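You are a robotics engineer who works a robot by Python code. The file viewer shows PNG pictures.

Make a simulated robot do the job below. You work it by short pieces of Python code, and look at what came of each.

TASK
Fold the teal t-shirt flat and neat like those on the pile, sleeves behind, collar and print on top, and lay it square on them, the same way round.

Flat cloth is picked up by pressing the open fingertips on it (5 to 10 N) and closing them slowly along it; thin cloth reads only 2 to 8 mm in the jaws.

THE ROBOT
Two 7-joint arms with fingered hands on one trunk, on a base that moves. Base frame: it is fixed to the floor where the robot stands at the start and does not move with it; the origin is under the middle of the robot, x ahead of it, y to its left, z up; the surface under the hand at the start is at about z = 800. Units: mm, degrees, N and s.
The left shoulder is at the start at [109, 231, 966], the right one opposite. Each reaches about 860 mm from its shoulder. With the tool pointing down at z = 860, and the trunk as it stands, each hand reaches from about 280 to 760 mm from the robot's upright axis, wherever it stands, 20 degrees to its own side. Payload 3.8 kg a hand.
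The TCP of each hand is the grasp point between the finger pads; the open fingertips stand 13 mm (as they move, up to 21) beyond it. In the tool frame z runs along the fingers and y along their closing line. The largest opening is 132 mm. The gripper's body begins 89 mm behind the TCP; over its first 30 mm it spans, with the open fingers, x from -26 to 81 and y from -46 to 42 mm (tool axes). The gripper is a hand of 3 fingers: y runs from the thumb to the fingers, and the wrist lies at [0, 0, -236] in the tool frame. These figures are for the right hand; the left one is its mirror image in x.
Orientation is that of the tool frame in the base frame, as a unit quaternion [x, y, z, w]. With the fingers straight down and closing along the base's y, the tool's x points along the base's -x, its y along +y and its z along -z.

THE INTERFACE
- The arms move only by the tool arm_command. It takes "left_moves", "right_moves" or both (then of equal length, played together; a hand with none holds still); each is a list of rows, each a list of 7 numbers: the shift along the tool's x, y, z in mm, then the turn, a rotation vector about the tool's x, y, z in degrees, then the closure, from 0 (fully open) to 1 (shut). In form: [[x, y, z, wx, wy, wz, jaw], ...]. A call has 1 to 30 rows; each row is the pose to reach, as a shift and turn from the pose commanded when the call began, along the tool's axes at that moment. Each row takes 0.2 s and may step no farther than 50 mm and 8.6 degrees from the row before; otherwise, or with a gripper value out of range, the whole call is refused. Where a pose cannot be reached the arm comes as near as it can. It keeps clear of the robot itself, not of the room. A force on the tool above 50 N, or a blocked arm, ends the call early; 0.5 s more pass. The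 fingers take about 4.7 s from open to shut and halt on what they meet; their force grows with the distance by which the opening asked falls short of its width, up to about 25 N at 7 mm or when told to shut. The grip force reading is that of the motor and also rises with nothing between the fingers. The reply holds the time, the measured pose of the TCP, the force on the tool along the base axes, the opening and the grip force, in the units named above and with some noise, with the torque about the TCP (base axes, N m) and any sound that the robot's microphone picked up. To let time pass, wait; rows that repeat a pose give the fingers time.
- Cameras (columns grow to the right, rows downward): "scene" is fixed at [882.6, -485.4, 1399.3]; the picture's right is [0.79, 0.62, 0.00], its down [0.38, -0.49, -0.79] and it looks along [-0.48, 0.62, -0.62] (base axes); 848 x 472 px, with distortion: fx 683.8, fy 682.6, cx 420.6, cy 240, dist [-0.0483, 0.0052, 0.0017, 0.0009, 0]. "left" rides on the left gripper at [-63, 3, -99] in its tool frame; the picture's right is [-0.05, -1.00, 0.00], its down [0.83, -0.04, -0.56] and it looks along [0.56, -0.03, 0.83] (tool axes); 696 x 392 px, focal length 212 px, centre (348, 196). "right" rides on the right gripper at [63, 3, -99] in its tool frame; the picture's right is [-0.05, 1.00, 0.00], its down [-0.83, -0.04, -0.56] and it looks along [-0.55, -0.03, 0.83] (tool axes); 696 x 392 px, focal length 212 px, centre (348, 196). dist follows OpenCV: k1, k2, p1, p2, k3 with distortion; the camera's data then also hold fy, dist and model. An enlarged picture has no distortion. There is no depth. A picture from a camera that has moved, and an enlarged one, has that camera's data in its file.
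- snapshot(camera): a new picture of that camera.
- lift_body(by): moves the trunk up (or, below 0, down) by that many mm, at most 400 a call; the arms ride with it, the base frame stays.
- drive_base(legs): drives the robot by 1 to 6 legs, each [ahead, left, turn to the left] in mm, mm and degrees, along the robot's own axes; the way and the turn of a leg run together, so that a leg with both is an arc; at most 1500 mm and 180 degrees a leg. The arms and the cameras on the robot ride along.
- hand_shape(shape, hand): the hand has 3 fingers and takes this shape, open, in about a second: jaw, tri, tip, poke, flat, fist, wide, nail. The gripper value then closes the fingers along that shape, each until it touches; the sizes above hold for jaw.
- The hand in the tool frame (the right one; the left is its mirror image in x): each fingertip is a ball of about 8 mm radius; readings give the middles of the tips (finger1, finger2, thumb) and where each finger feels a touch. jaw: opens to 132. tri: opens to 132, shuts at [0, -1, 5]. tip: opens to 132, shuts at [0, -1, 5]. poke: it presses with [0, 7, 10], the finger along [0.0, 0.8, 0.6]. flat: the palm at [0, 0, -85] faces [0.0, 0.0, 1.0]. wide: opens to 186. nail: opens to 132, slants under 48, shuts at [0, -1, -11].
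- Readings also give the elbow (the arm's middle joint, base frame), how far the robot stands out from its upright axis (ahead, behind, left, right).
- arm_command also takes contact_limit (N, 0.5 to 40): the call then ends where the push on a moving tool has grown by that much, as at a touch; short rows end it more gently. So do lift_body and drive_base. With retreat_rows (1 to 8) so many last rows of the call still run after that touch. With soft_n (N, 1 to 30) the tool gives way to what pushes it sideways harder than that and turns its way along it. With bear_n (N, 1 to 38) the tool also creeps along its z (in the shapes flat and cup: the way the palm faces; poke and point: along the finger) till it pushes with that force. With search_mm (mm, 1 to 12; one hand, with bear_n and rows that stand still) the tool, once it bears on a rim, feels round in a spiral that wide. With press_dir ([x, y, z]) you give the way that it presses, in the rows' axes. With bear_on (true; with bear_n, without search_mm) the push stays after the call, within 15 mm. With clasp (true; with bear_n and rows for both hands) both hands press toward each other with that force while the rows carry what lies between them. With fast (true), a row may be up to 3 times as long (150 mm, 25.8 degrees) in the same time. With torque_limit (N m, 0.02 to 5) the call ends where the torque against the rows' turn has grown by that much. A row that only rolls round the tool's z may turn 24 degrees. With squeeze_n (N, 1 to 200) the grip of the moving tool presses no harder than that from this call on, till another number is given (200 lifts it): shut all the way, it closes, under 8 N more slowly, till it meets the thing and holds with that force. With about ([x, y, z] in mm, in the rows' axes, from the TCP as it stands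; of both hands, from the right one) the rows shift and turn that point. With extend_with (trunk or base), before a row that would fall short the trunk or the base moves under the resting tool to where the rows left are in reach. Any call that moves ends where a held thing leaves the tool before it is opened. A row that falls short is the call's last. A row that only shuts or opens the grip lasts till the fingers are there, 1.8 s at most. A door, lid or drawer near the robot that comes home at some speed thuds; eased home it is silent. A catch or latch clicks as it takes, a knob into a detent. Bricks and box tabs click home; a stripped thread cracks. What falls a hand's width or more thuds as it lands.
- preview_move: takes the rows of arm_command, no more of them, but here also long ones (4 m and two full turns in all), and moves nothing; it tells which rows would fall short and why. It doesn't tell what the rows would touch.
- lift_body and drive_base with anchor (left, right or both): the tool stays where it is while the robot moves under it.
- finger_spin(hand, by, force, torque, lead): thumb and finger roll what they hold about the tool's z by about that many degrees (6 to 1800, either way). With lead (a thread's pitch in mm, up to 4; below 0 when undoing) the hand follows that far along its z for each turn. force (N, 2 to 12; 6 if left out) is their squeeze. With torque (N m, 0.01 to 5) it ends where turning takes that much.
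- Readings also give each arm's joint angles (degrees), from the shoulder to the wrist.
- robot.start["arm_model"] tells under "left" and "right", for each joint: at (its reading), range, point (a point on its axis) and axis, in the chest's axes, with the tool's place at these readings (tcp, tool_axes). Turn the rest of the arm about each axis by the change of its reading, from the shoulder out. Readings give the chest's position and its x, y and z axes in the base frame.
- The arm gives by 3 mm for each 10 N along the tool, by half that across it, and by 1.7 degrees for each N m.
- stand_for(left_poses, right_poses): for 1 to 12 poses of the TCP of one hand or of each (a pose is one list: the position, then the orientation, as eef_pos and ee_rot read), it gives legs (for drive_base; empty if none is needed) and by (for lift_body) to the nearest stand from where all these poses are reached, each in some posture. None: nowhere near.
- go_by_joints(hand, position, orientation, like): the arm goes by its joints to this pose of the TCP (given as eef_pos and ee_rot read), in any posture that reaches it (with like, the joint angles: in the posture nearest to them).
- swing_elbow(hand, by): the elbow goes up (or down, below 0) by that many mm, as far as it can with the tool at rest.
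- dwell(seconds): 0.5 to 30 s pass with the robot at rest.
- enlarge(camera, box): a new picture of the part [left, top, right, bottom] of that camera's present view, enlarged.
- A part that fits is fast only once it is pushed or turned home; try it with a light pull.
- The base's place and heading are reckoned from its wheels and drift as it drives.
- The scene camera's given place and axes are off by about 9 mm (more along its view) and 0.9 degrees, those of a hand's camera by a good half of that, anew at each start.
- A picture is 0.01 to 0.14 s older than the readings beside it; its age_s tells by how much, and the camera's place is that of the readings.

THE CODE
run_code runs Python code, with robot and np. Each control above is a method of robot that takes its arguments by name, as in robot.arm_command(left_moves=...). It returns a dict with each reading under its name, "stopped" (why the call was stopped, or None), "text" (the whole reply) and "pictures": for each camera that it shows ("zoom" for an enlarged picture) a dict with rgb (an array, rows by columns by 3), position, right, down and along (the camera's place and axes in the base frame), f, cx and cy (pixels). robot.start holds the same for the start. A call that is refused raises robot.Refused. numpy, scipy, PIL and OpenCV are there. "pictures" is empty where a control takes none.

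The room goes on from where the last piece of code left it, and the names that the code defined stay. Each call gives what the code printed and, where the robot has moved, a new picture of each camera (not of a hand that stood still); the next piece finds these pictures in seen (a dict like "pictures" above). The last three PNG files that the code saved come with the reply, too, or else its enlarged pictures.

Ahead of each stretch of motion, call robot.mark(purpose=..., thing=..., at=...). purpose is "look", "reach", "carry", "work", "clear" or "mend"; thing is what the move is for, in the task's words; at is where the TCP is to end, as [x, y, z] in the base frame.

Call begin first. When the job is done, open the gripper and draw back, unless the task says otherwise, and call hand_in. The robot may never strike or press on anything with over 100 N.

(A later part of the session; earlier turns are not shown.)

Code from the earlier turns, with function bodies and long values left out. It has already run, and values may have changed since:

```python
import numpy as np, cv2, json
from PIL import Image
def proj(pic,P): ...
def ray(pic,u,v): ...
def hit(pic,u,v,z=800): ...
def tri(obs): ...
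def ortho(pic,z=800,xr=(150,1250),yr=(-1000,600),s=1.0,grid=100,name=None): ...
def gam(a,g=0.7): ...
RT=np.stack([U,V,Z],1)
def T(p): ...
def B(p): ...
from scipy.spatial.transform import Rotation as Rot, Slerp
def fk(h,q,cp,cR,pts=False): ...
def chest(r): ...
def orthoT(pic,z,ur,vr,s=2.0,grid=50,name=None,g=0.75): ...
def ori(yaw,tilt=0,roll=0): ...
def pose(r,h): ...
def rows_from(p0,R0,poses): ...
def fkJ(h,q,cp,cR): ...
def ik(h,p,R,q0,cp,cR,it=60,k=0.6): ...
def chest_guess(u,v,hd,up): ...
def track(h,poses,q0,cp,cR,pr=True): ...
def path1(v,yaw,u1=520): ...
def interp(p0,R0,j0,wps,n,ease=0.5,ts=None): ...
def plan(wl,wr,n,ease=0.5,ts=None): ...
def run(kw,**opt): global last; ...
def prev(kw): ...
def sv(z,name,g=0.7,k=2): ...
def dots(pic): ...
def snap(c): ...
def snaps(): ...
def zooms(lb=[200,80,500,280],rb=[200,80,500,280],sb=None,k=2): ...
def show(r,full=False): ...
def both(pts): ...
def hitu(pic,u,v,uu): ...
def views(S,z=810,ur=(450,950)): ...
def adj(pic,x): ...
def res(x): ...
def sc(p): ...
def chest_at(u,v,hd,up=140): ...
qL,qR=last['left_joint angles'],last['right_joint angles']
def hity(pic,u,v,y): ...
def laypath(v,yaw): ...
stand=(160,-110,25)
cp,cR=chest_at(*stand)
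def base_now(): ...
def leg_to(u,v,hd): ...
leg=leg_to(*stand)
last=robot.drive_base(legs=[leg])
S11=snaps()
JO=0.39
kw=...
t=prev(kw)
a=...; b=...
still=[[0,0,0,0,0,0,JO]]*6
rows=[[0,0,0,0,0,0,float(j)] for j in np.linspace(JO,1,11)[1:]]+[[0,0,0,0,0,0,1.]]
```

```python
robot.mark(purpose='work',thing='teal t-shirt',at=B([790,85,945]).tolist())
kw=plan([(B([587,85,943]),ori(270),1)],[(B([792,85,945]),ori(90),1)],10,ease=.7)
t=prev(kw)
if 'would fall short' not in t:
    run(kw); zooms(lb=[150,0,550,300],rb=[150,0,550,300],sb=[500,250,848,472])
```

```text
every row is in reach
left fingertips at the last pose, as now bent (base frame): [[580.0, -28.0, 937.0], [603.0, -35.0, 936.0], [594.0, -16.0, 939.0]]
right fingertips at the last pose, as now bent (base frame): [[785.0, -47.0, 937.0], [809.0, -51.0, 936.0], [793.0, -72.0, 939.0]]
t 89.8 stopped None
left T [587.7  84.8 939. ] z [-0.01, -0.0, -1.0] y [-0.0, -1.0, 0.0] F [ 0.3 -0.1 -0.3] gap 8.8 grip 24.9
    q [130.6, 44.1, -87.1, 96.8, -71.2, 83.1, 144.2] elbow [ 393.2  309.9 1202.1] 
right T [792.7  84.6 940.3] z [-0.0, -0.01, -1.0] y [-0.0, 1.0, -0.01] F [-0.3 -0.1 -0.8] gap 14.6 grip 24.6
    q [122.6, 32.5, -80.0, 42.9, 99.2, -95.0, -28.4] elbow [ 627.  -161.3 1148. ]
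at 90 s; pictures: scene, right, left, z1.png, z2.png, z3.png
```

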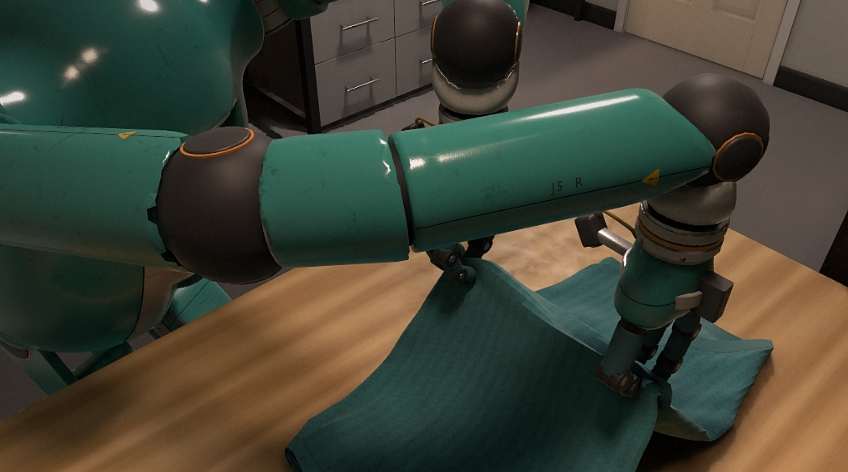

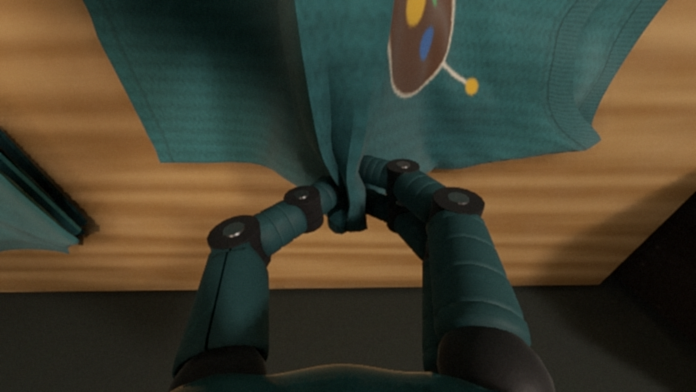

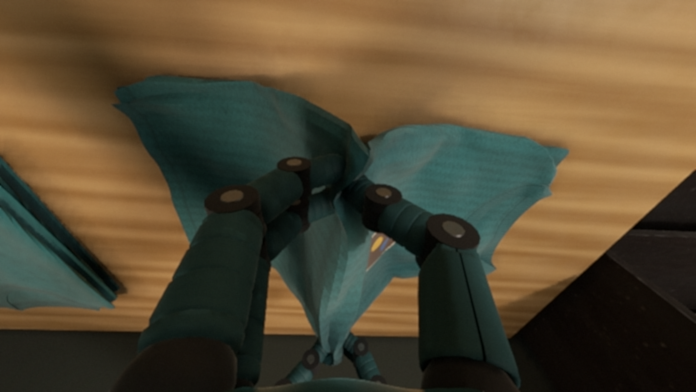

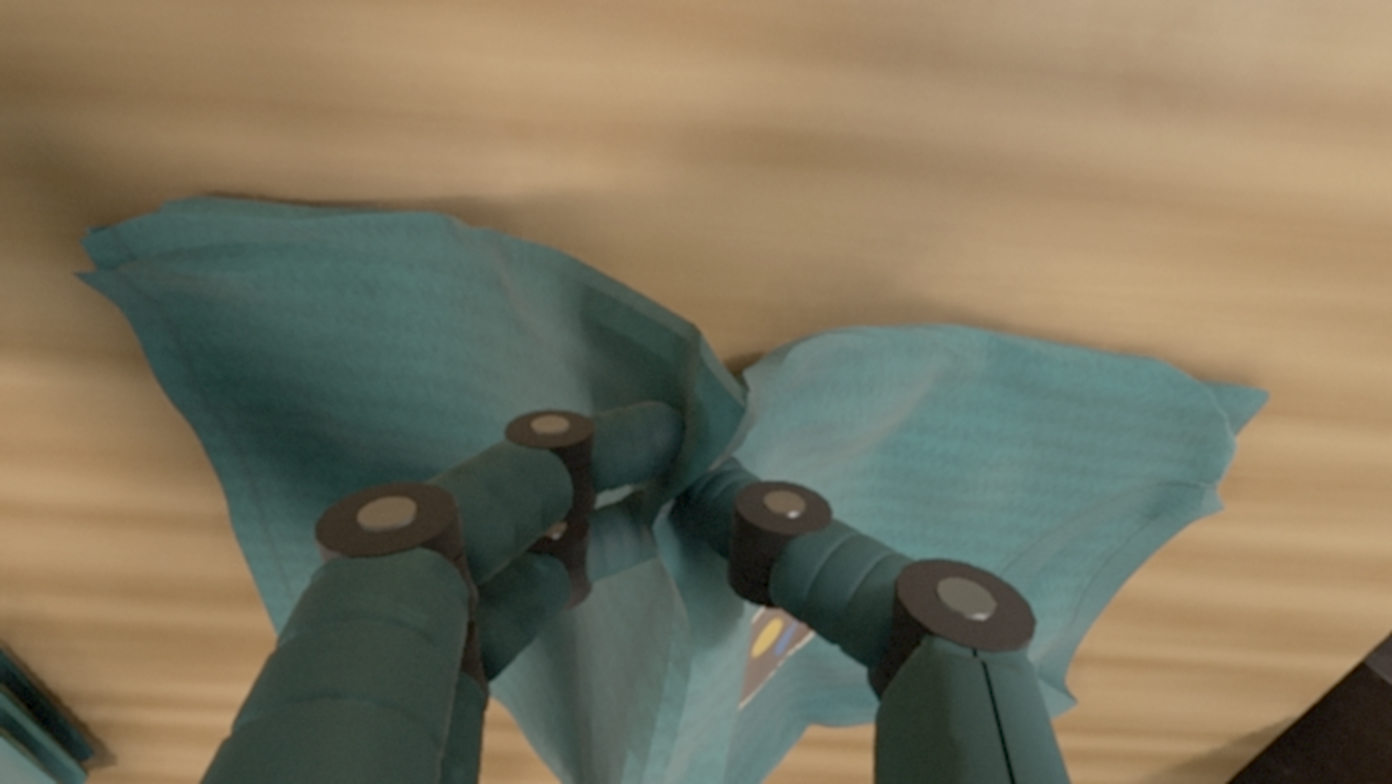

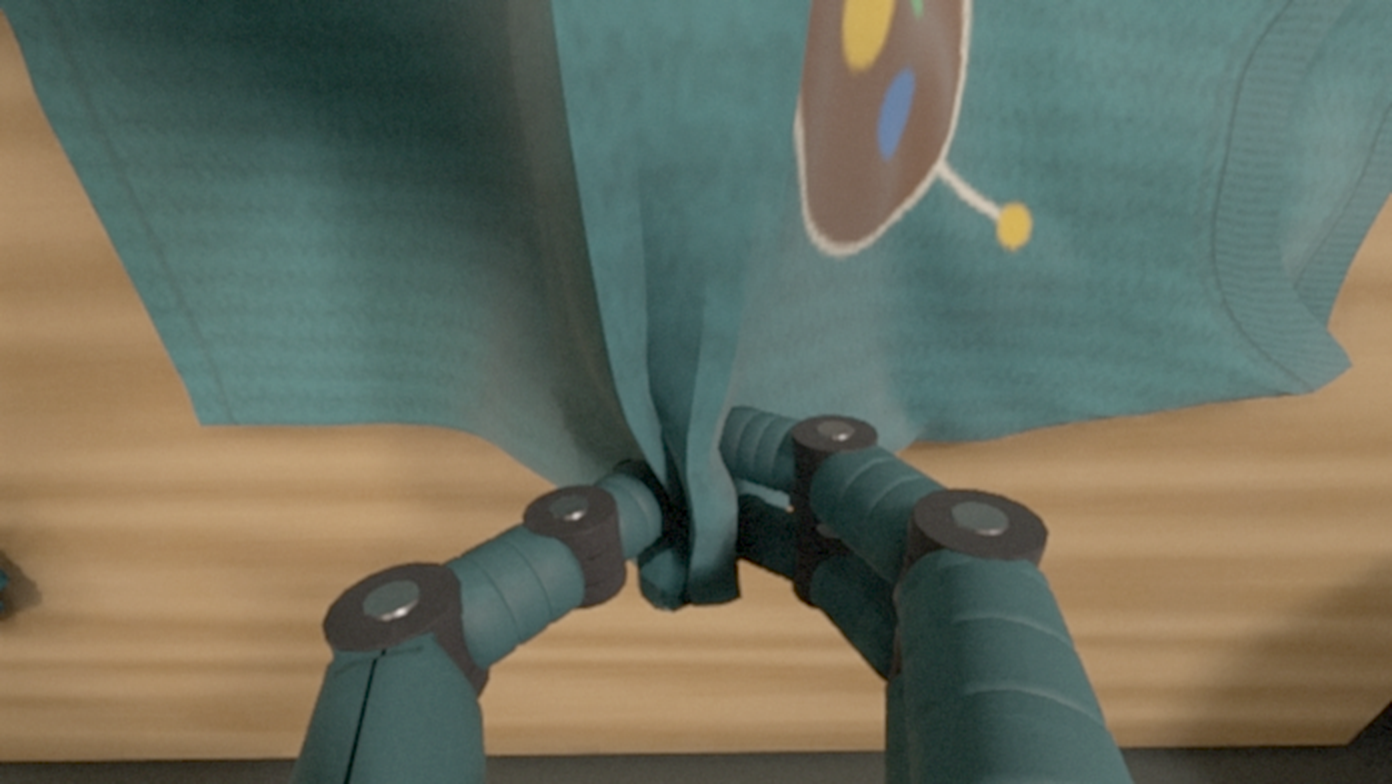

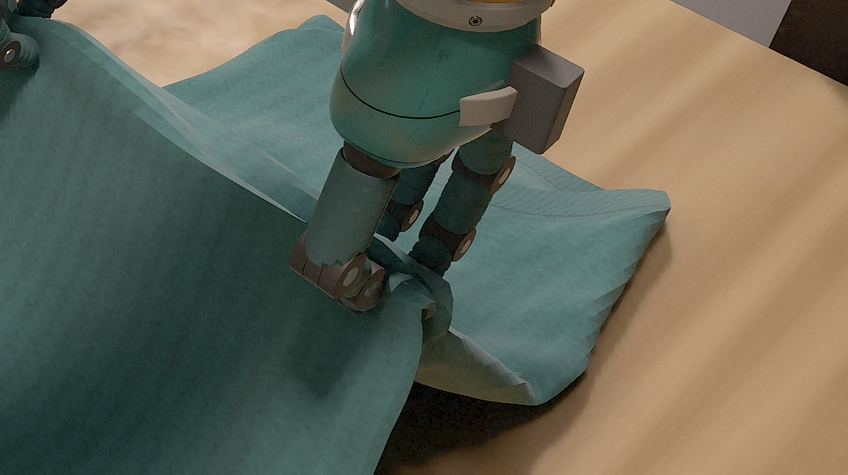

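```python
HALF=102.5
def pair(u,v,z,psi,t,rho,j=1,half=None):
    half=HALF if half is None else half
    a=np.radians(psi); n=np.array([np.cos(a),np.sin(a),0]); r=np.array([np.sin(a),-np.cos(a),0]); c=np.array([u,v,z],float)
    Rz=RT@Rot.from_euler('z',psi,degrees=True).as_matrix()@RT.T
    return (B(c-half*r),Rz@ori(180,t,-rho),j),(B(c+half*r),Rz@ori(0,t,-rho),j)
def pairs(L): 
    P=[pair(*x) for x in L]; return [p[0] for p in P],[p[1] for p in P]
qL,qR=last['left_joint angles'],last['right_joint angles']
def sim(L,stand,qL,qR,up=140):
    cp,cR=chest_at(*stand,up); wl,wr=pairs(L)
    a=track('left',wl,qL,cp,cR); b=track('right',wr,qR,cp,cR); return a[-1][0],b[-1][0]
lift=[(685,80,1050,90,3,12),(675,70,1150,88,10,24),(665,55,1205,78,20,26)]
q1,q2=sim(lift,base_now(),qL,qR)
lay=[(690,-290,1210,42,22,26),(830,-410,1212,15,50,24),(955,-447,1195,0,72,20),(972,-447,1150,0,72,20),(880,-447,1075,0,64,20),(750,-447,962,0,48,20),(632,-447,858,0,35,20)]
for st in [(170,-120,-12),(180,-90,-15)]:
    print(st); sim(lay,st,q1,q2)
```

```text
l [ 582.5   80.  1050. ] [144.  50. -84. 103. -70.  85. 149.] err 0 margin 23 elbow [ 357.  309. 1270.]
l [ 572.6   73.6 1150. ] [152.  51. -76. 103. -75.  94. 149.] err 0 margin 18 elbow [ 333.  296. 1307.]
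l [ 564.7   76.3 1205. ] [156.  50. -73. 101. -77. 100. 135.] err 0 margin 14 elbow [ 321.  286. 1325.]
r [ 787.5   80.  1050. ] [134.  42. -81.  60.  97. -95. -18.] err 0 margin 20 elbow [ 628. -202. 1214.]
r [ 777.4   66.4 1150. ] [141.  49. -78.  71.  92. -95.  -8.] err 0 margin 20 elbow [ 616. -241. 1258.]
r [ 765.3   33.7 1205. ] [144.  56. -74.  80.  90. -97.   6.] err 0 margin 18 elbow [ 610. -282. 1274.]
(170, -120, -12)
l [ 621.4 -213.8 1210. ] [156.  48. -74.  97. -79. 101. 132.] err 0 margin 14 elbow [ 533.   95. 1326.]
l [ 803.5 -311.  1212. ] [ 145.   35.  -78.   72. -111.   82.   86.] err 0 margin 25 elbow [ 567.   22. 1270.]
l [ 955.  -344.5 1195. ] [ 138.   27.  -90.   48. -125.   47.   70.] err 0 margin 32 elbow [ 582.  -16. 1217.]
l [ 972.  -344.5 1150. ] [ 135.   26.  -94.   47. -127.   43.   74.] err 0 margin 35 elbow [ 589.  -20. 1197.]
l [ 880.  -344.5 1075. ] [ 132.   34.  -90.   76. -134.   59.   91.] err 0 margin 30 elbow [ 603.   25. 1194.]
l [ 750.  -344.5  962. ] [ 126.   34.  -88.   98. -130.   71.  107.] err 0 margin 34 elbow [ 612.   30. 1163.]
l [ 632.  -344.5  858. ] [ 119.   28.  -88.  108. -131.   77.  122.] err 0 margin 33 elbow [ 614.    6. 1111.]
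r [ 758.6 -366.2 1210. ] [143.  55. -72.  76.  88. -95.   3.] err 0 margin 20 elbow [ 432. -519. 1269.]
r [ 856.5 -509.  1212. ] [128.  62. -64.  71.  65. -76.  22.] err 0 margin 39 elbow [ 431. -567. 1211.]
r [ 955.  -549.5 1195. ] [119.  52. -59.  56.  38. -55.  42.] err 0 margin 51 elbow [ 473. -537. 1157.]
r [ 972.  -549.5 1150. ] [113.  48. -56.  54.  33. -52.  43.] err 0 margin 52 elbow [ 483. -530. 1128.]
r [ 880.  -549.5 1075. ] [102.  64. -55.  86.  35. -67.  52.] err 0 margin 48 elbow [ 424. -606. 1102.]
r [ 750.  -549.5  962. ] [ 95.  79. -61. 112.  45. -75.  60.] err 0 margin 32 elbow [ 352. -656. 1105.]
r [ 632.  -549.5  858. ] [ 86.  88. -67. 129.  46. -77.  67.] err 0 margin 15 elbow [ 300. -678. 1102.]
(180, -90, -15)
l [ 621.4 -213.8 1210. ] [158.  46. -76.  95. -79. 102. 135.] err 0 margin 12 elbow [ 548.   94. 1331.]
l [ 803.5 -311.  1212. ] [ 146.   34.  -79.   71. -111.   83.   88.] err 0 margin 24 elbow [ 580.   25. 1273.]
l [ 955.  -344.5 1195. ] [ 139.   27.  -91.   49. -126.   49.   73.] err 0 margin 31 elbow [ 596.   -7. 1220.]
l [ 972.  -344.5 1150. ] [ 135.   26.  -95.   48. -128.   45.   77.] err 0 margin 35 elbow [ 603.  -10. 1200.]
l [ 880.  -344.5 1075. ] [ 133.   33.  -91.   76. -134.   61.   94.] err 0 margin 30 elbow [ 618.   28. 1197.]
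l [ 750.  -344.5  962. ] [ 128.   32.  -89.   96. -130.   73.  109.] err 0 margin 34 elbow [ 626.   27. 1167.]
l [ 632.  -344.5  858. ] [ 120.   25.  -89.  106. -129.   78.  124.] err 0 margin 35 elbow [ 625.   -0. 1115.]
r [ 758.6 -366.2 1210. ] [142.  55. -71.  75.  89. -94.  -0.] err 0 margin 21 elbow [ 422. -504. 1265.]
r [ 856.5 -509.  1212. ] [128.  60. -63.  67.  67. -74.  18.] err 0 margin 41 elbow [ 423. -545. 1208.]
r [ 955.  -549.5 1195. ] [119.  49. -58.  52.  40. -52.  37.] err 0 margin 50 elbow [ 468. -512. 1156.]
r [ 972.  -549.5 1150. ] [114.  46. -54.  50.  35. -49.  38.] err 0 margin 48 elbow [ 478. -504. 1128.]
r [ 880.  -549.5 1075. ] [102.  62. -54.  83.  36. -63.  48.] err 0 margin 52 elbow [ 414. -583. 1097.]
r [ 750.  -549.5  962. ] [ 93.  78. -59. 110.  45. -72.  55.] err 0 margin 34 elbow [ 336. -634. 1098.]
r [ 632.  -549.5  858. ] [ 83.  88. -64. 126.  47. -74.  61.] err 0 margin 18 elbow [ 277. -654. 1098.]
at 90 s; pictures: none, as the robot has not moved
```

```python
def summ(L,stand,qL,qR,up=140):
    cp,cR=chest_at(*stand,up); wl,wr=pairs(L)
    a=track('left',wl,qL,cp,cR,False); b=track('right',wr,qR,cp,cR,False)
    print(stand,'err %.0f %.0f'%(max(x[1] for x in a),max(x[1] for x in b)),'margin %.0f %.0f'%(min(x[2] for x in a),min(x[2] for x in b)),'q4min %.0f %.0f'%(min(x[0][3] for x in a),min(x[0][3] for x in b)),'elbow v',[round(T(x[3][3])[1]) for x in b])
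lay=[(690,-290,1210,42,22,26),(830,-410,1212,15,50,26),(955,-447,1195,0,72,26),(972,-447,1150,0,72,26),(880,-447,1075,0,64,26),(750,-447,962,0,48,25),(632,-447,858,0,32,24)]
for st in [(165,-60,-15),(165,-40,-18),(175,-20,-20),(175,-30,-15),(165,-80,-20),(150,-70,-15)]: summ(lay,st,q1,q2)
kw=plan(*pairs(lift),18,ease=.7)
t=prev(kw)
if 'would fall short' not in t:
    robot.mark(purpose='carry',thing='teal t-shirt',at=pair(*lift[-1])[1][0].tolist())
    run(kw)
```

```text
(165, -60, -15) err 0 0 margin 13 22 q4min 31 33 elbow v [-478, -508, -449, -436, -539, -599, -621]
(165, -40, -18) err 0 5 margin 13 11 q4min 31 13 elbow v [-457, -479, -380, -374, -517, -578, -601]
(175, -20, -20) err 0 1045 margin 12 0 q4min 34 7 elbow v [-446, -462, -360, -349, -225, -223, -165]
(175, -30, -15) err 2 0 margin 9 22 q4min 11 35 elbow v [-468, -492, -436, -425, -523, -578, -597]
(165, -80, -20) err 0 4 margin 12 10 q4min 54 12 elbow v [-473, -503, -407, -393, -539, -605, -632]
(150, -70, -15) err 0 1 margin 14 9 q4min 25 11 elbow v [-472, -501, -422, -385, -535, -600, -625]
every row is in reach
left fingertips at the last pose, as now bent (base frame): [[559.0, -27.0, 1195.0], [577.0, -40.0, 1204.0], [572.0, -22.0, 1206.0]]
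right fingertips at the last pose, as now bent (base frame): [[755.0, -90.0, 1200.0], [774.0, -101.0, 1211.0], [755.0, -116.0, 1200.0]]
t 94.0 stopped None
left T [ 564.8   76.  1204.5] z [0.49, 0.21, -0.84] y [-0.19, -0.92, -0.35] F [ 0.4 -0.  -1.4] gap 8.5 grip 25.1
    q [157.9, 50.4, -76.5, 100.6, -75.9, 97.4, 134.4] elbow [ 311.   281.5 1334.8] 
right T [ 765.4   33.2 1204.3] z [0.49, 0.21, -0.85] y [0.19, 0.92, 0.34] F [-0.8  0.1 -0.7] gap 14.6 grip 24.6
    q [143.8, 56.0, -74.7, 79.1, 90.3, -95.9, 5.6] elbow [ 605.8 -283.5 1277. ]
at 94 s; pictures: scene, right, left
```

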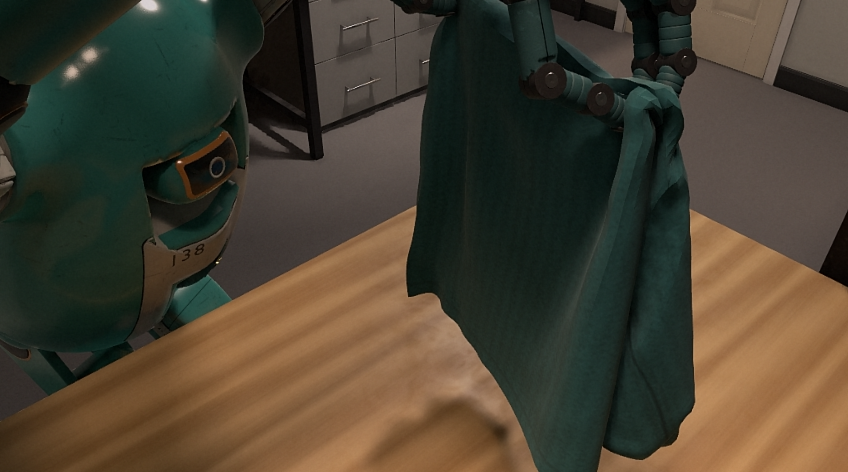

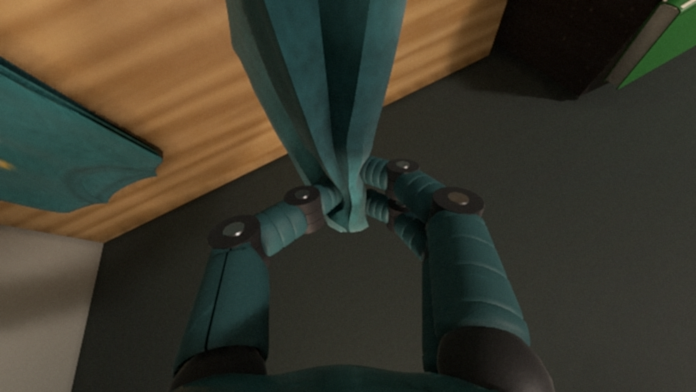

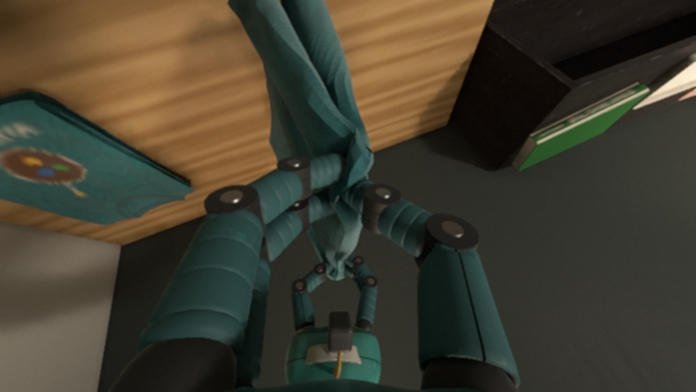

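```python
S13=snaps(); Sc=sc(S13['scene'])
X,e=tri([(Sc,408,296),(S13['left'],229,2)]);print('hem near?',T(X),e)
def hitplane(pic,u,v,p,n):
    d=T(ray(pic,u,v));o=T(pic['position']);return o+d*((np.array(p)-o)@n)/(d@n)
n=np.array([np.cos(np.radians(78)),np.sin(np.radians(78)),0])
for nm,px in dict(hemnear=(408,296),hemmid=(480,362),hemfar=(535,470),sh=(635,458),sh2=(693,408)).items(): print(nm,hitplane(Sc,*px,[665,55,0],n))
zl=robot.enlarge(camera='left',box=[0,80,220,240])['pictures']['zoom']; zr2=robot.enlarge(camera='right',box=[0,50,200,230])['pictures']['zoom']
a=orthoT(zl,830,(540,1020),(-660,-240),s=1.6);b=orthoT(zr2,830,(540,1020),(-660,-240),s=1.6)
Image.fromarray(np.hstack([a,b])).save('p1.png')
sv(robot.enlarge(camera='scene',box=[380,0,760,472])['pictures']['zoom'],'z3.png',.5,2)
sv(robot.enlarge(camera='left',box=[200,0,420,290])['pictures']['zoom'],'z1.png',.55,2)
```

```text
hem near? [563.9  29.5 913. ] [array([-1.4,  0.2]), array([1.4, 0.7])]
hemnear [494.5  91.2 827.4]
hemmid [640.8  60.1 856.8]
hemfar [739.6  39.1 800.4]
sh [833.5  19.2 942.2]
sh2 [ 860.    13.6 1030.5]
at 95 s; pictures: p1.png, z3.png, z1.png
```

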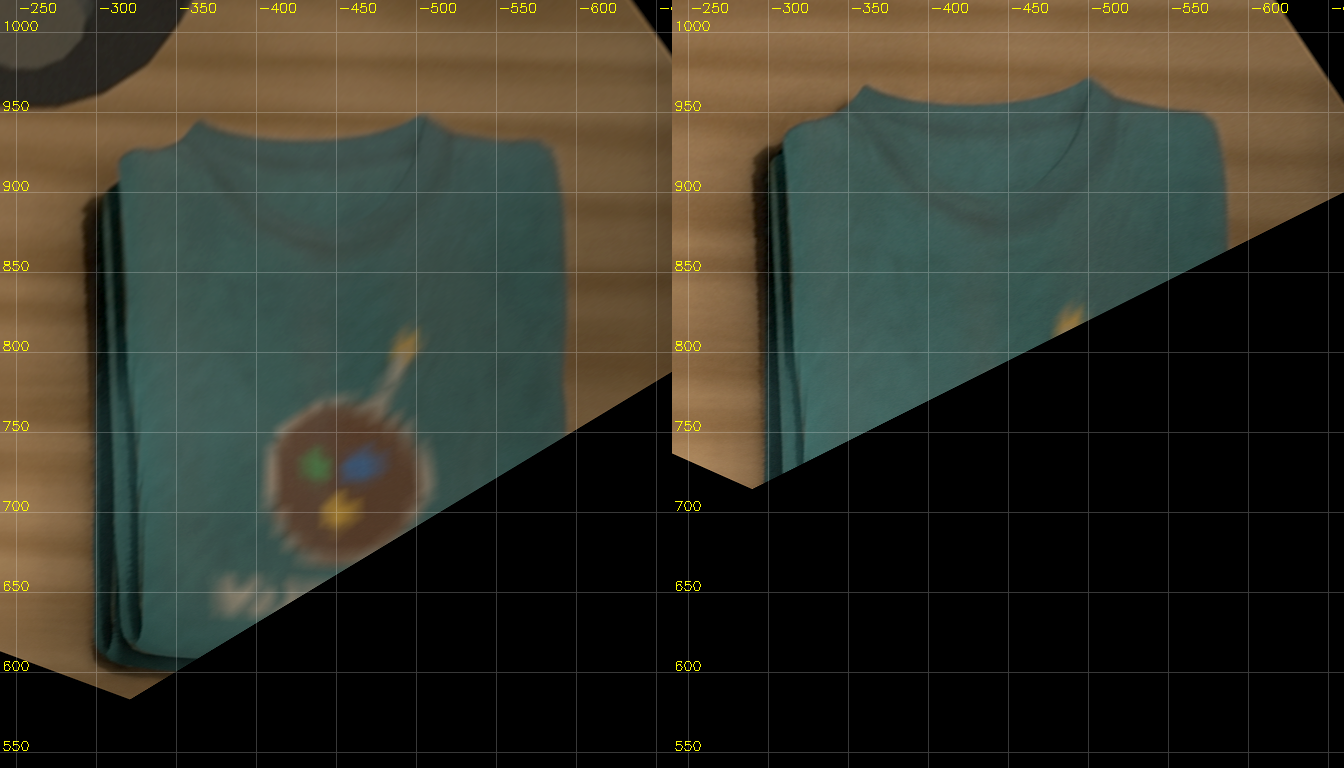

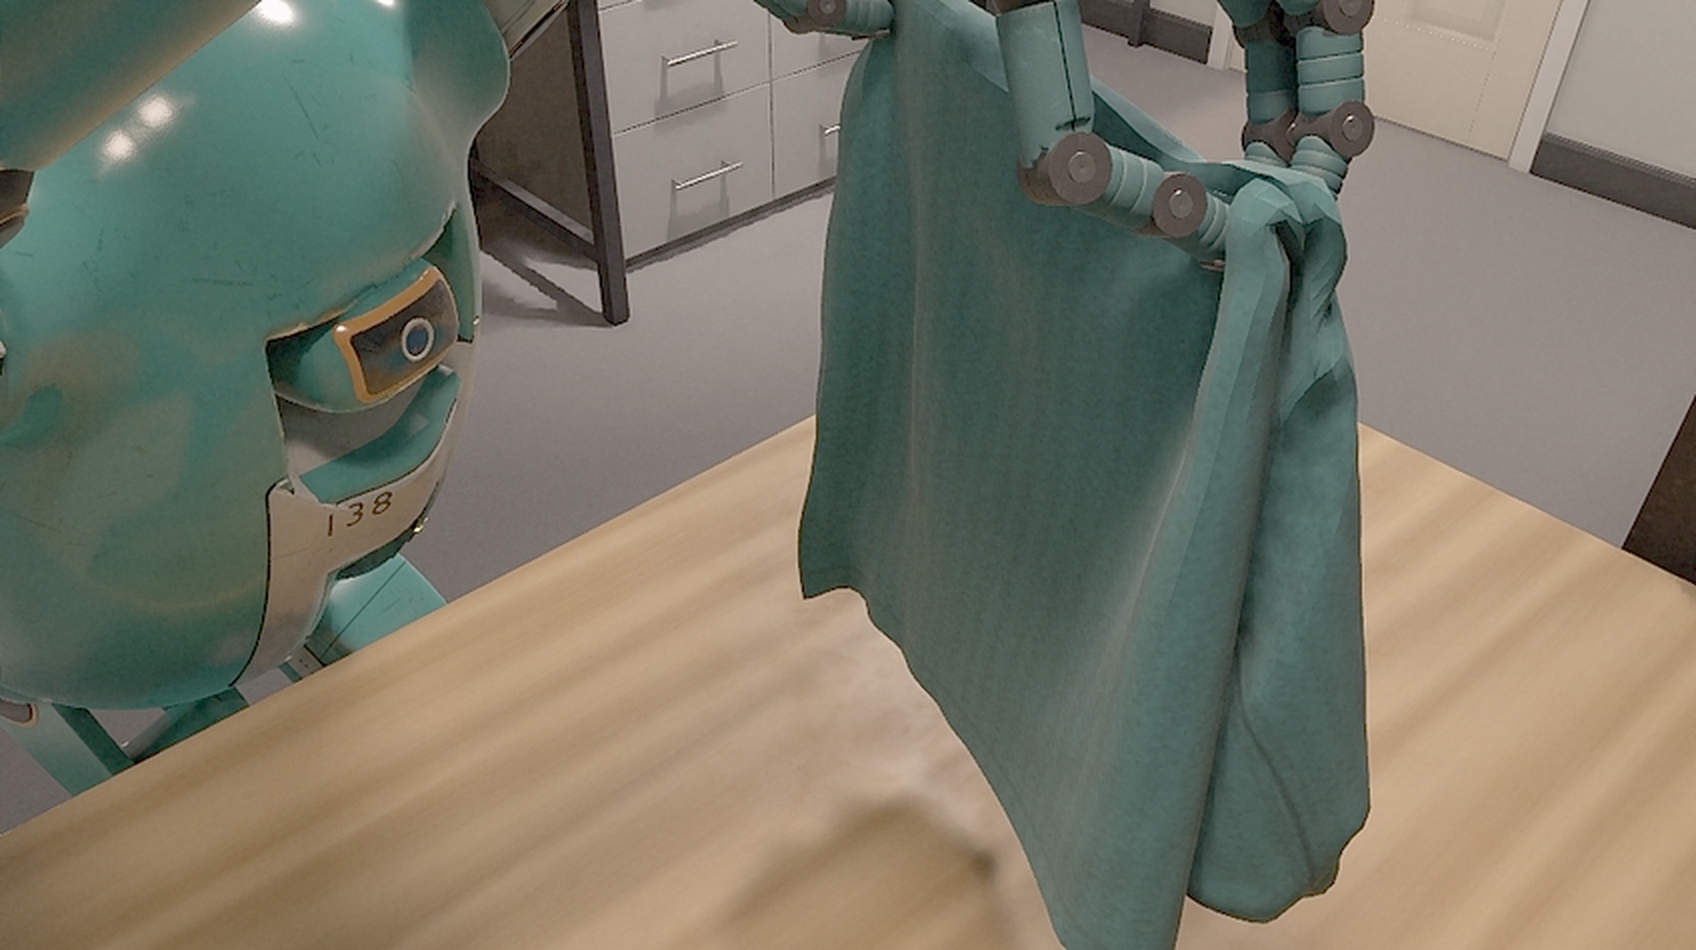

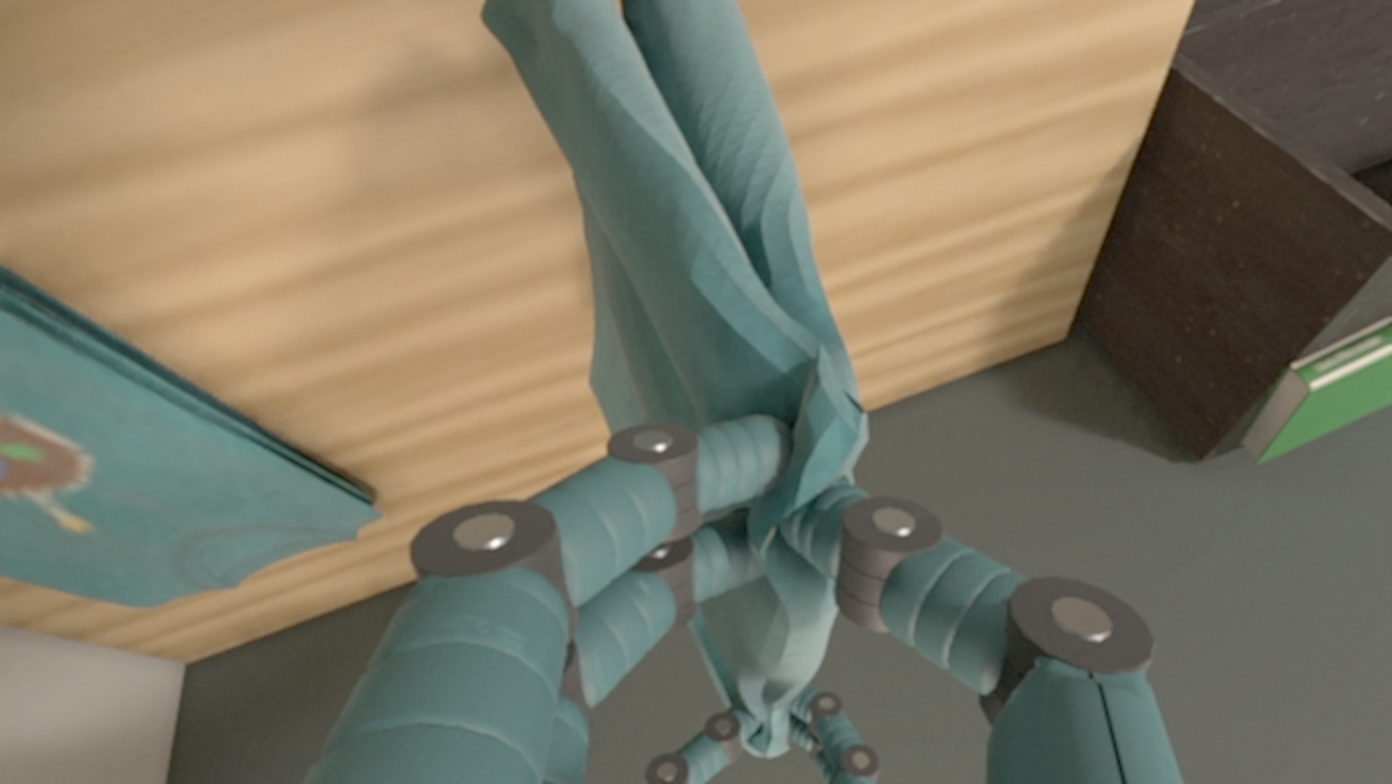

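```python
leg=leg_to(170,-60,-16); print(leg)
robot.mark(purpose='carry',thing='teal t-shirt',at=B([722,-338,1205]).tolist())
last=robot.drive_base(legs=[leg]); show(last); print(base_now(),last['stands out'])
S14=snaps()
a=orthoT(S14['left'],830,(540,1020),(-720,-240),s=1.6);b=orthoT(S14['right'],830,(540,1020),(-720,-240),s=1.6)
Image.fromarray(np.hstack([a,b])).save('p1.png')
```

```text
[8.526144686507958, 54.58059500145243, -40.5]
t 97.4 stopped None
left T [ 595.3 -178.6 1204.8] z [0.51, -0.16, -0.84] y [-0.74, -0.57, -0.35] F [ 0.4 -0.3 -0.9] gap 8.1 grip 25.1
    q [157.9, 50.4, -76.6, 100.6, -75.9, 97.4, 134.5] elbow [ 537.1  143.3 1335.1] 
right T [ 719.4 -341.2 1204.2] z [0.51, -0.16, -0.84] y [0.74, 0.57, 0.35] F [-0.4  0.4 -1. ] gap 13.9 grip 24.7
    q [143.7, 56.3, -74.6, 79.8, 90.1, -95.5, 5.9] elbow [ 392.  -479.8 1277.1] 
(np.float64(167.19605300950548), np.float64(-60.341361088747696), -15.899999999999999) [640.0, 280.0, 350.0, 410.0]
at 98 s; pictures: scene, right, left, p1.png
```

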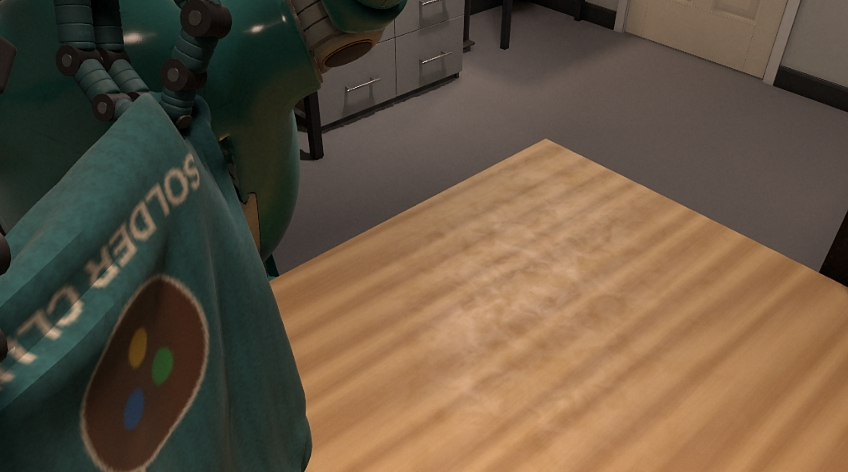

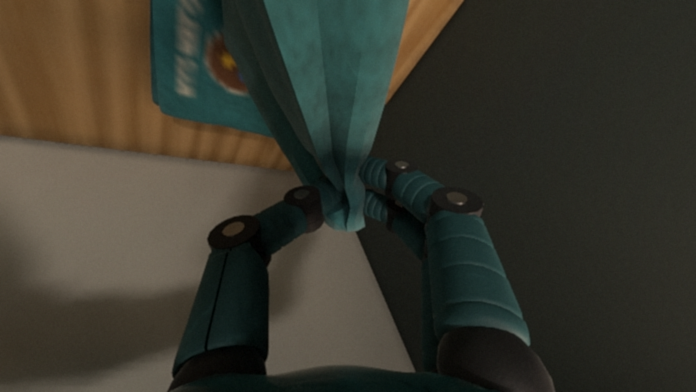

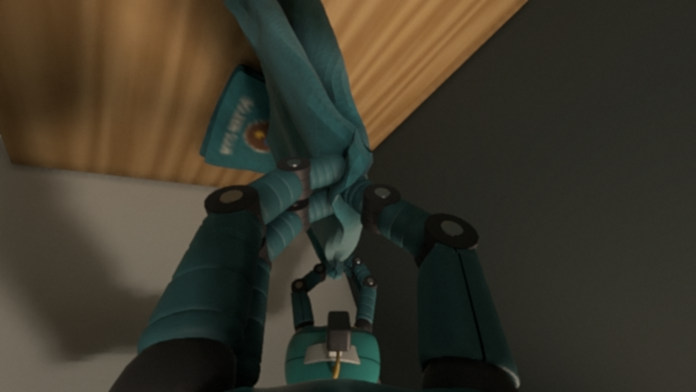

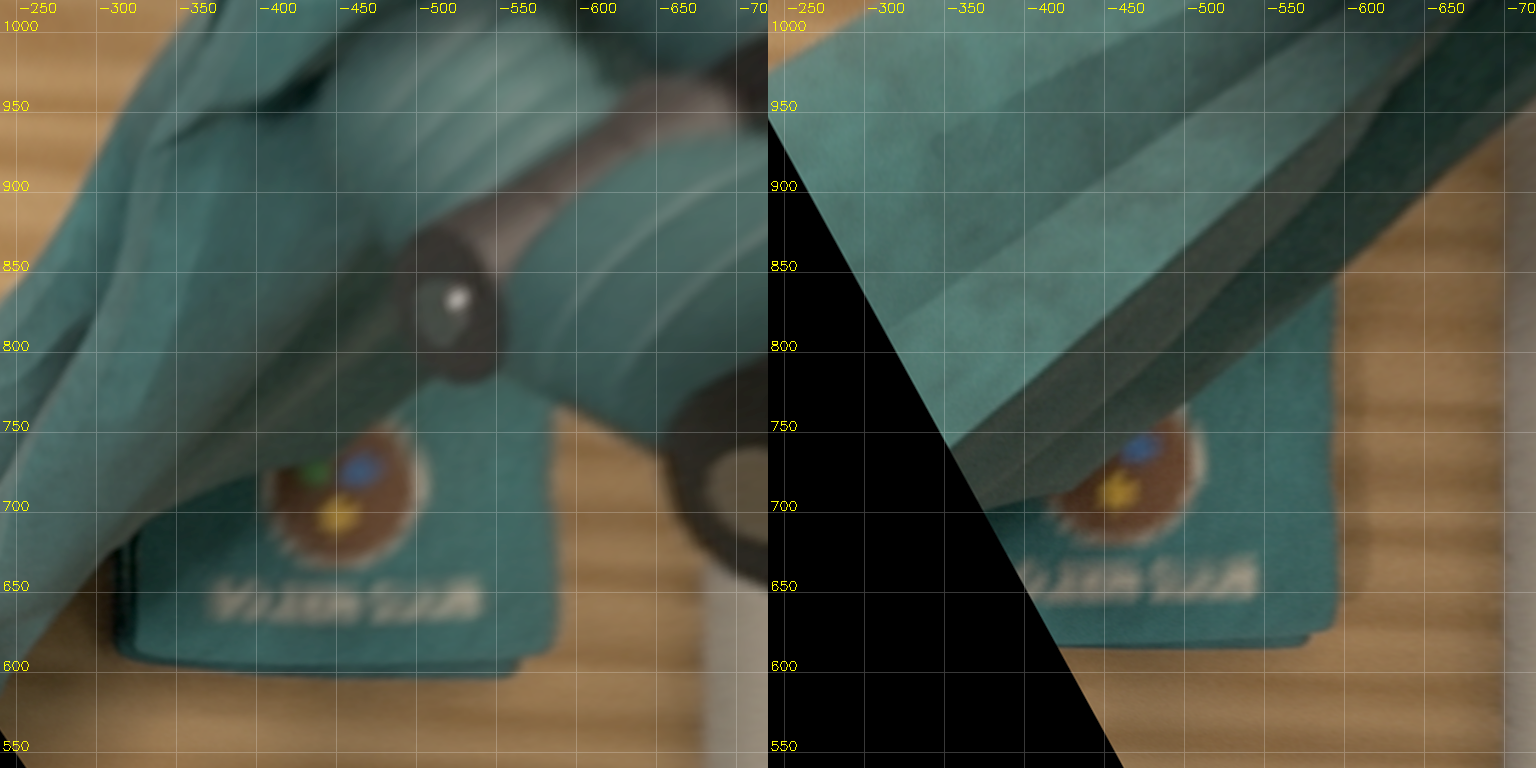

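```python
VC=-452
out=[(760,-365,1210,20,38,26),(890,-440,1208,4,62,26),(975,VC+3,1180,1,75,25),(992,VC+3,1135,1,78,25)]
down=[(930,VC+2,1100,1,70,25),(850,VC+1,1045,1,60,25),(740,VC,955,1,46,25),(660,VC,885,1,36,24),(630,VC,855,1,32,22)]
sim(out+down,base_now(),last['left_joint angles'],last['right_joint angles'])
wl,wr=pairs(out+down)
t=prev(dict(left_moves=rows_from(*pose(last,'left'),wl),right_moves=rows_from(*pose(last,'right'),wr)))
kw=plan(*pairs(out),24,ease=.7)
t2=prev(kw)
if 'would fall short' not in t+t2:
    robot.mark(purpose='carry',thing='teal t-shirt',at=pair(*out[-1])[1][0].tolist())
    run(kw); S15=snaps()
    zooms(lb=[0,0,400,260],rb=[0,0,400,260])
```

```text
l [ 724.9 -268.7 1210. ] [ 149.   38.  -76.   78. -100.   91.  100.] err 0 margin 21 elbow [ 564.   70. 1289.]
l [ 882.8 -337.7 1208. ] [ 141.   29.  -83.   54. -118.   60.   71.] err 0 margin 29 elbow [ 580.   22. 1237.]
l [ 973.2 -346.5 1180. ] [ 136.   19.  -95.   31. -121.   36.   66.] err 0 margin 29 elbow [ 576.  -22. 1191.]
l [ 990.2 -346.5 1135. ] [ 132.   18. -101.   30. -128.   31.   77.] err 0 margin 28 elbow [ 582.  -26. 1165.]
l [ 928.2 -347.5 1100. ] [ 133.   27.  -96.   57. -134.   46.   88.] err 0 margin 30 elbow [ 599.   20. 1187.]
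l [ 848.2 -348.5 1045. ] [ 131.   31.  -91.   75. -133.   58.   96.] err 0 margin 31 elbow [ 609.   41. 1182.]
l [ 738.2 -349.5  955. ] [ 126.   30.  -88.   91. -130.   68.  108.] err 0 margin 34 elbow [ 615.   41. 1154.]
l [ 658.2 -349.5  885. ] [ 121.   26.  -87.   98. -129.   72.  118.] err 0 margin 35 elbow [ 614.   24. 1122.]
l [ 628.2 -349.5  855. ] [ 120.   23.  -88.   98. -127.   73.  121.] err 0 margin 37 elbow [ 610.   11. 1109.]
r [ 795.1 -461.3 1210. ] [134.  61. -68.  70.  74. -85.  12.] err 0 margin 30 elbow [ 396. -512. 1232.]
r [ 897.2 -542.3 1208. ] [124.  53. -61.  55.  49. -63.  28.] err 0 margin 46 elbow [ 434. -495. 1183.]
r [ 976.8 -551.5 1180. ] [121.  37. -57.  26.  36. -39.  32.] err 0 margin 24 elbow [ 482. -423. 1155.]
r [ 993.8 -551.5 1135. ] [118.  33. -55.  20.  29. -30.  38.] err 0 margin 18 elbow [ 492. -408. 1129.]
r [ 931.8 -552.5 1100. ] [107.  49. -53.  59.  28. -53.  43.] err 0 margin 57 elbow [ 444. -504. 1096.]
r [ 851.8 -553.5 1045. ] [ 99.  62. -54.  82.  35. -66.  46.] err 0 margin 49 elbow [ 391. -559. 1086.]
r [ 741.8 -554.5  955. ] [ 93.  75. -59. 104.  44. -73.  51.] err 0 margin 40 elbow [ 325. -602. 1092.]
r [ 661.8 -554.5  885. ] [ 89.  83. -65. 115.  48. -74.  54.] err 0 margin 29 elbow [ 282. -619. 1097.]
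r [ 631.8 -554.5  855. ] [ 86.  86. -67. 118.  50. -72.  54.] err 0 margin 26 elbow [ 265. -624. 1099.]
every row is in reach
left fingertips at the last pose, as now bent (base frame): [[554.0, -448.0, 846.0], [544.0, -470.0, 851.0], [559.0, -459.0, 858.0]]
right fingertips at the last pose, as now bent (base frame): [[536.0, -653.0, 854.0], [528.0, -674.0, 862.0], [513.0, -659.0, 849.0]]
every row is in reach
left fingertips at the last pose, as now bent (base frame): [[918.0, -513.0, 1128.0], [905.0, -533.0, 1127.0], [912.0, -521.0, 1141.0]]
right fingertips at the last pose, as now bent (base frame): [[889.0, -716.0, 1144.0], [876.0, -736.0, 1147.0], [876.0, -723.0, 1125.0]]
t 106.6 stopped None
left T [ 990.3 -347.1 1134.7] z [0.89, -0.41, -0.19] y [-0.21, -0.01, -0.98] F [-0.7 -0.2 -1.3] gap 8.1 grip 24.4
    q [129.8, 17.8, -95.6, 29.0, -131.3, 31.3, 74.0] elbow [ 581.7  -26.5 1161.1] 
right T [ 992.6 -551.5 1133. ] z [0.89, -0.41, -0.19] y [0.21, 0.01, 0.98] F [ 0.1  0.7 -1.1] gap 12.7 grip 25.2
    q [122.6, 30.1, -91.1, 12.2, 61.1, -23.7, 40.9] elbow [ 492.9 -387.8 1139.9]
at 108 s; pictures: scene, right, left, z1.png, z2.png
```

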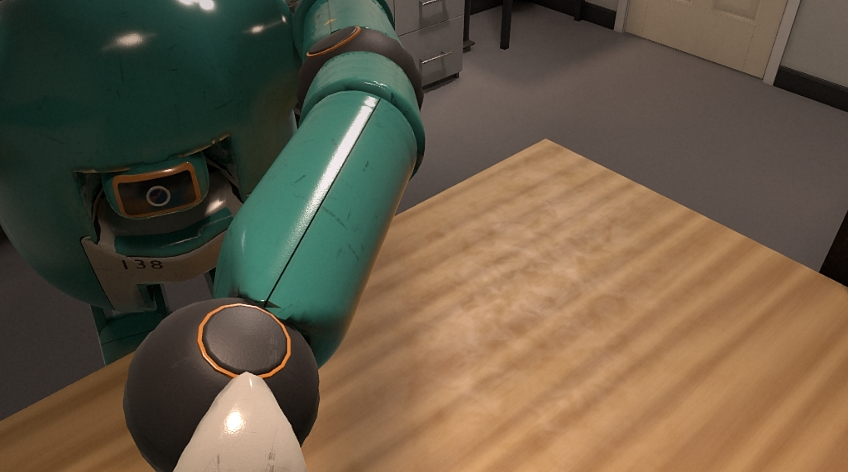

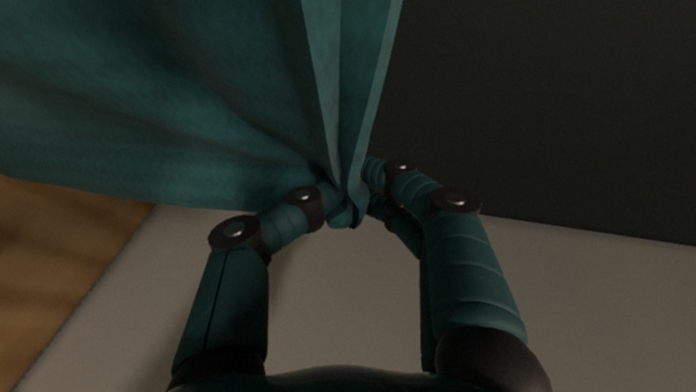

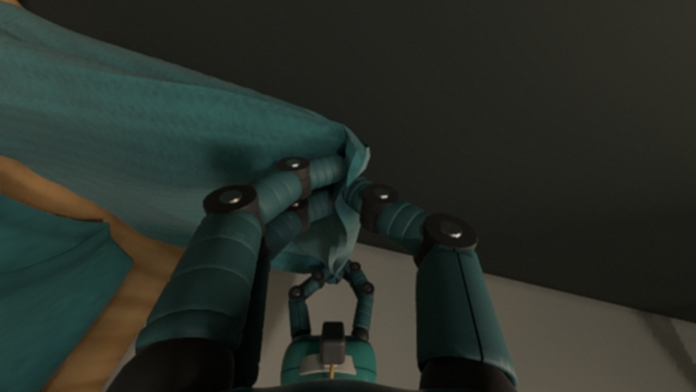

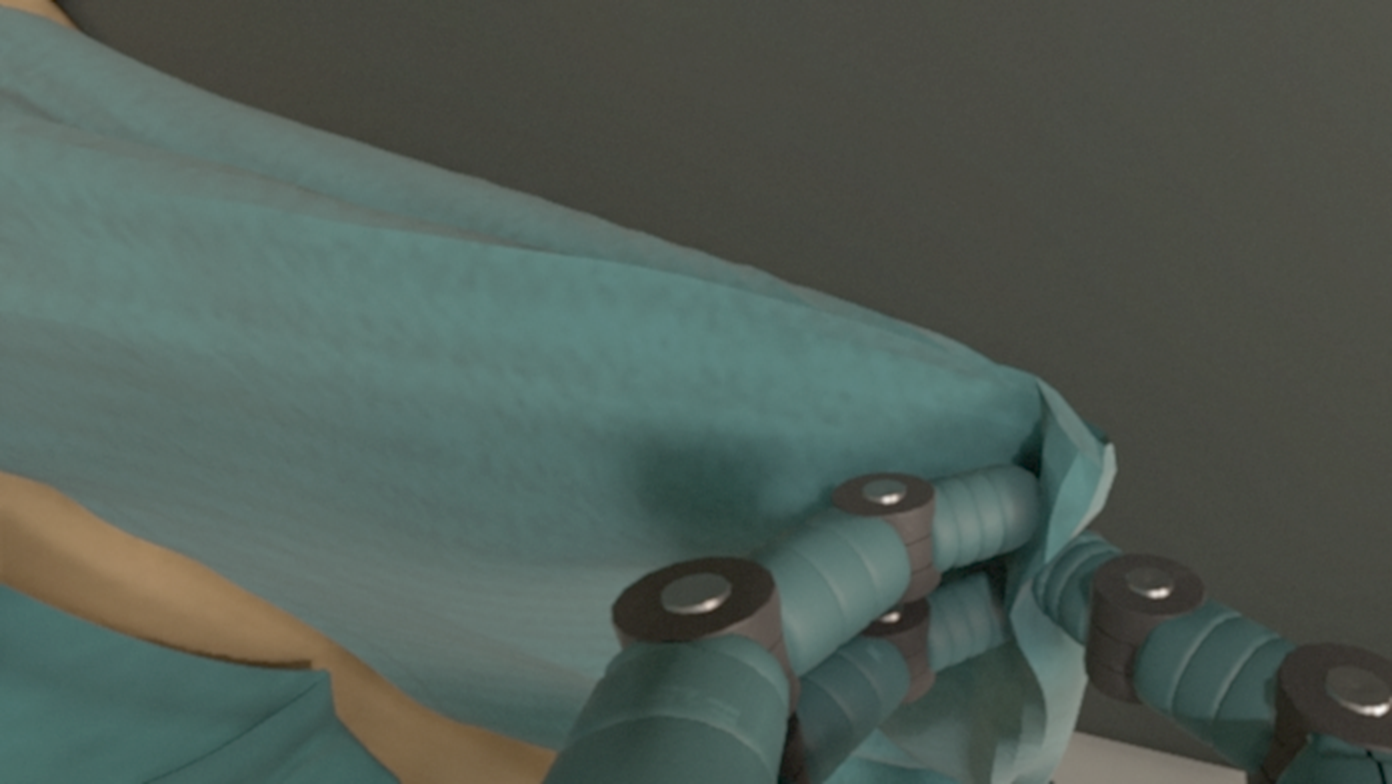

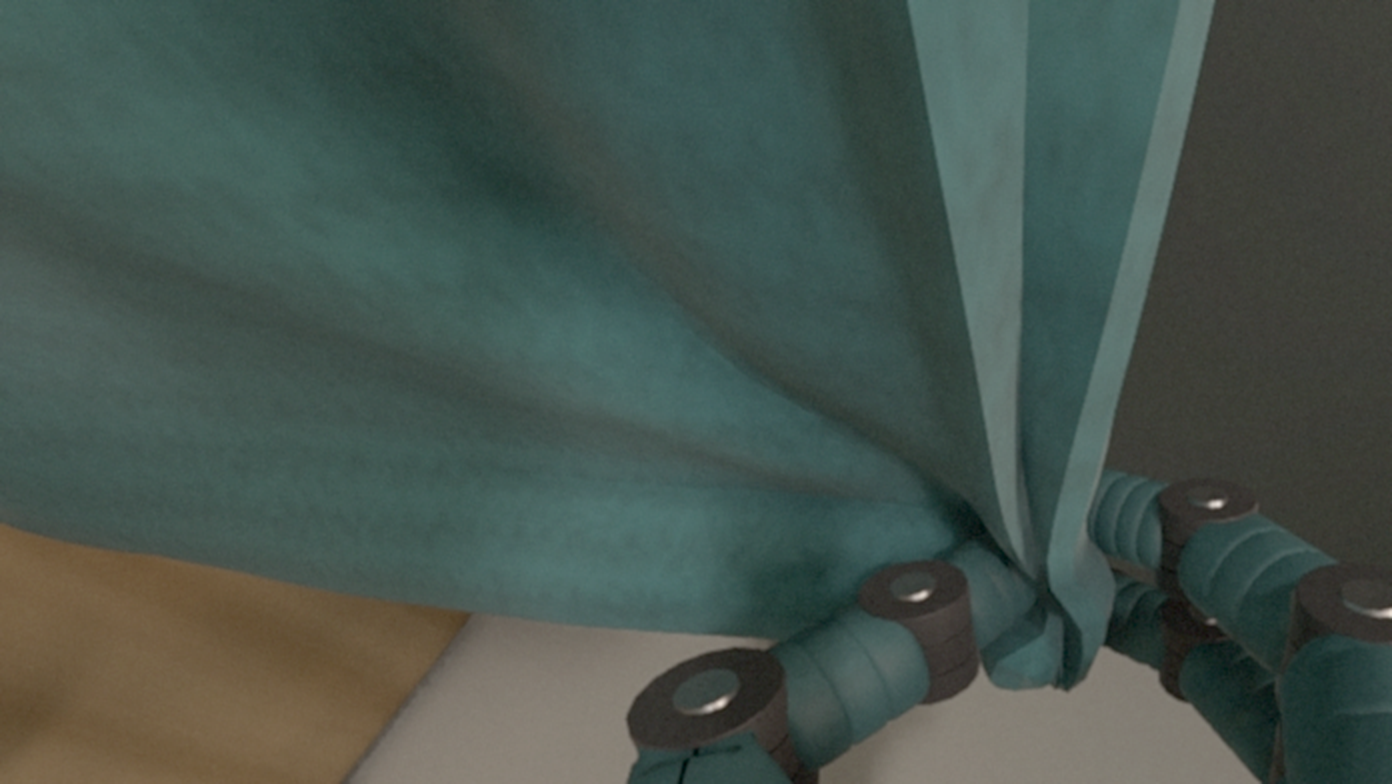

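```python
d1=[(972,VC+3,1112,1,75,25),(925,VC+2,1086,1,69,25),(845,VC+1,1032,1,59,25),(745,VC,955,1,46,25)]
kw=plan(*pairs(d1),18,ease=.6)
t=prev(kw)
if 'would fall short' not in t:
    robot.mark(purpose='carry',thing='teal t-shirt',at=pair(630,VC,855,1,32,22)[1][0].tolist())
    run(kw); print(last['stands out']); S16=snaps()
    zooms(lb=[0,0,500,290],rb=[0,0,500,290])
    a=orthoT(S16['left'],835,(540,1020),(-720,-240),s=1.6);b=orthoT(S16['right'],835,(540,1020),(-720,-240),s=1.6)
    Image.fromarray(np.hstack([a,b])).save('p1.png')
```

```text
every row is in reach
left fingertips at the last pose, as now bent (base frame): [[671.0, -470.0, 945.0], [658.0, -490.0, 949.0], [672.0, -480.0, 958.0]]
right fingertips at the last pose, as now bent (base frame): [[651.0, -675.0, 958.0], [640.0, -695.0, 966.0], [630.0, -681.0, 949.0]]
t 111.8 stopped None
left T [ 744.  -349.7  954.4] z [0.66, -0.4, -0.63] y [-0.69, -0.01, -0.72] F [ 0.2 -0.6 -0.3] gap 7.9 grip 24.9
    q [128.5, 29.9, -93.2, 89.6, -128.1, 63.7, 110.8] elbow [ 607.9   35.3 1175. ] 
right T [ 748.3 -554.   956.4] z [0.66, -0.41, -0.63] y [0.69, 0.01, 0.72] F [ 0.2  0.9 -0.7] gap 11.4 grip 25.5
    q [120.6, 76.7, -98.4, 102.1, 49.2, -59.8, 64.0] elbow [ 331.4 -584.6 1177. ] 
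[720.0, 280.0, 300.0, 540.0]
at 112 s; pictures: scene, right, left, z1.png, z2.png, p1.png
```

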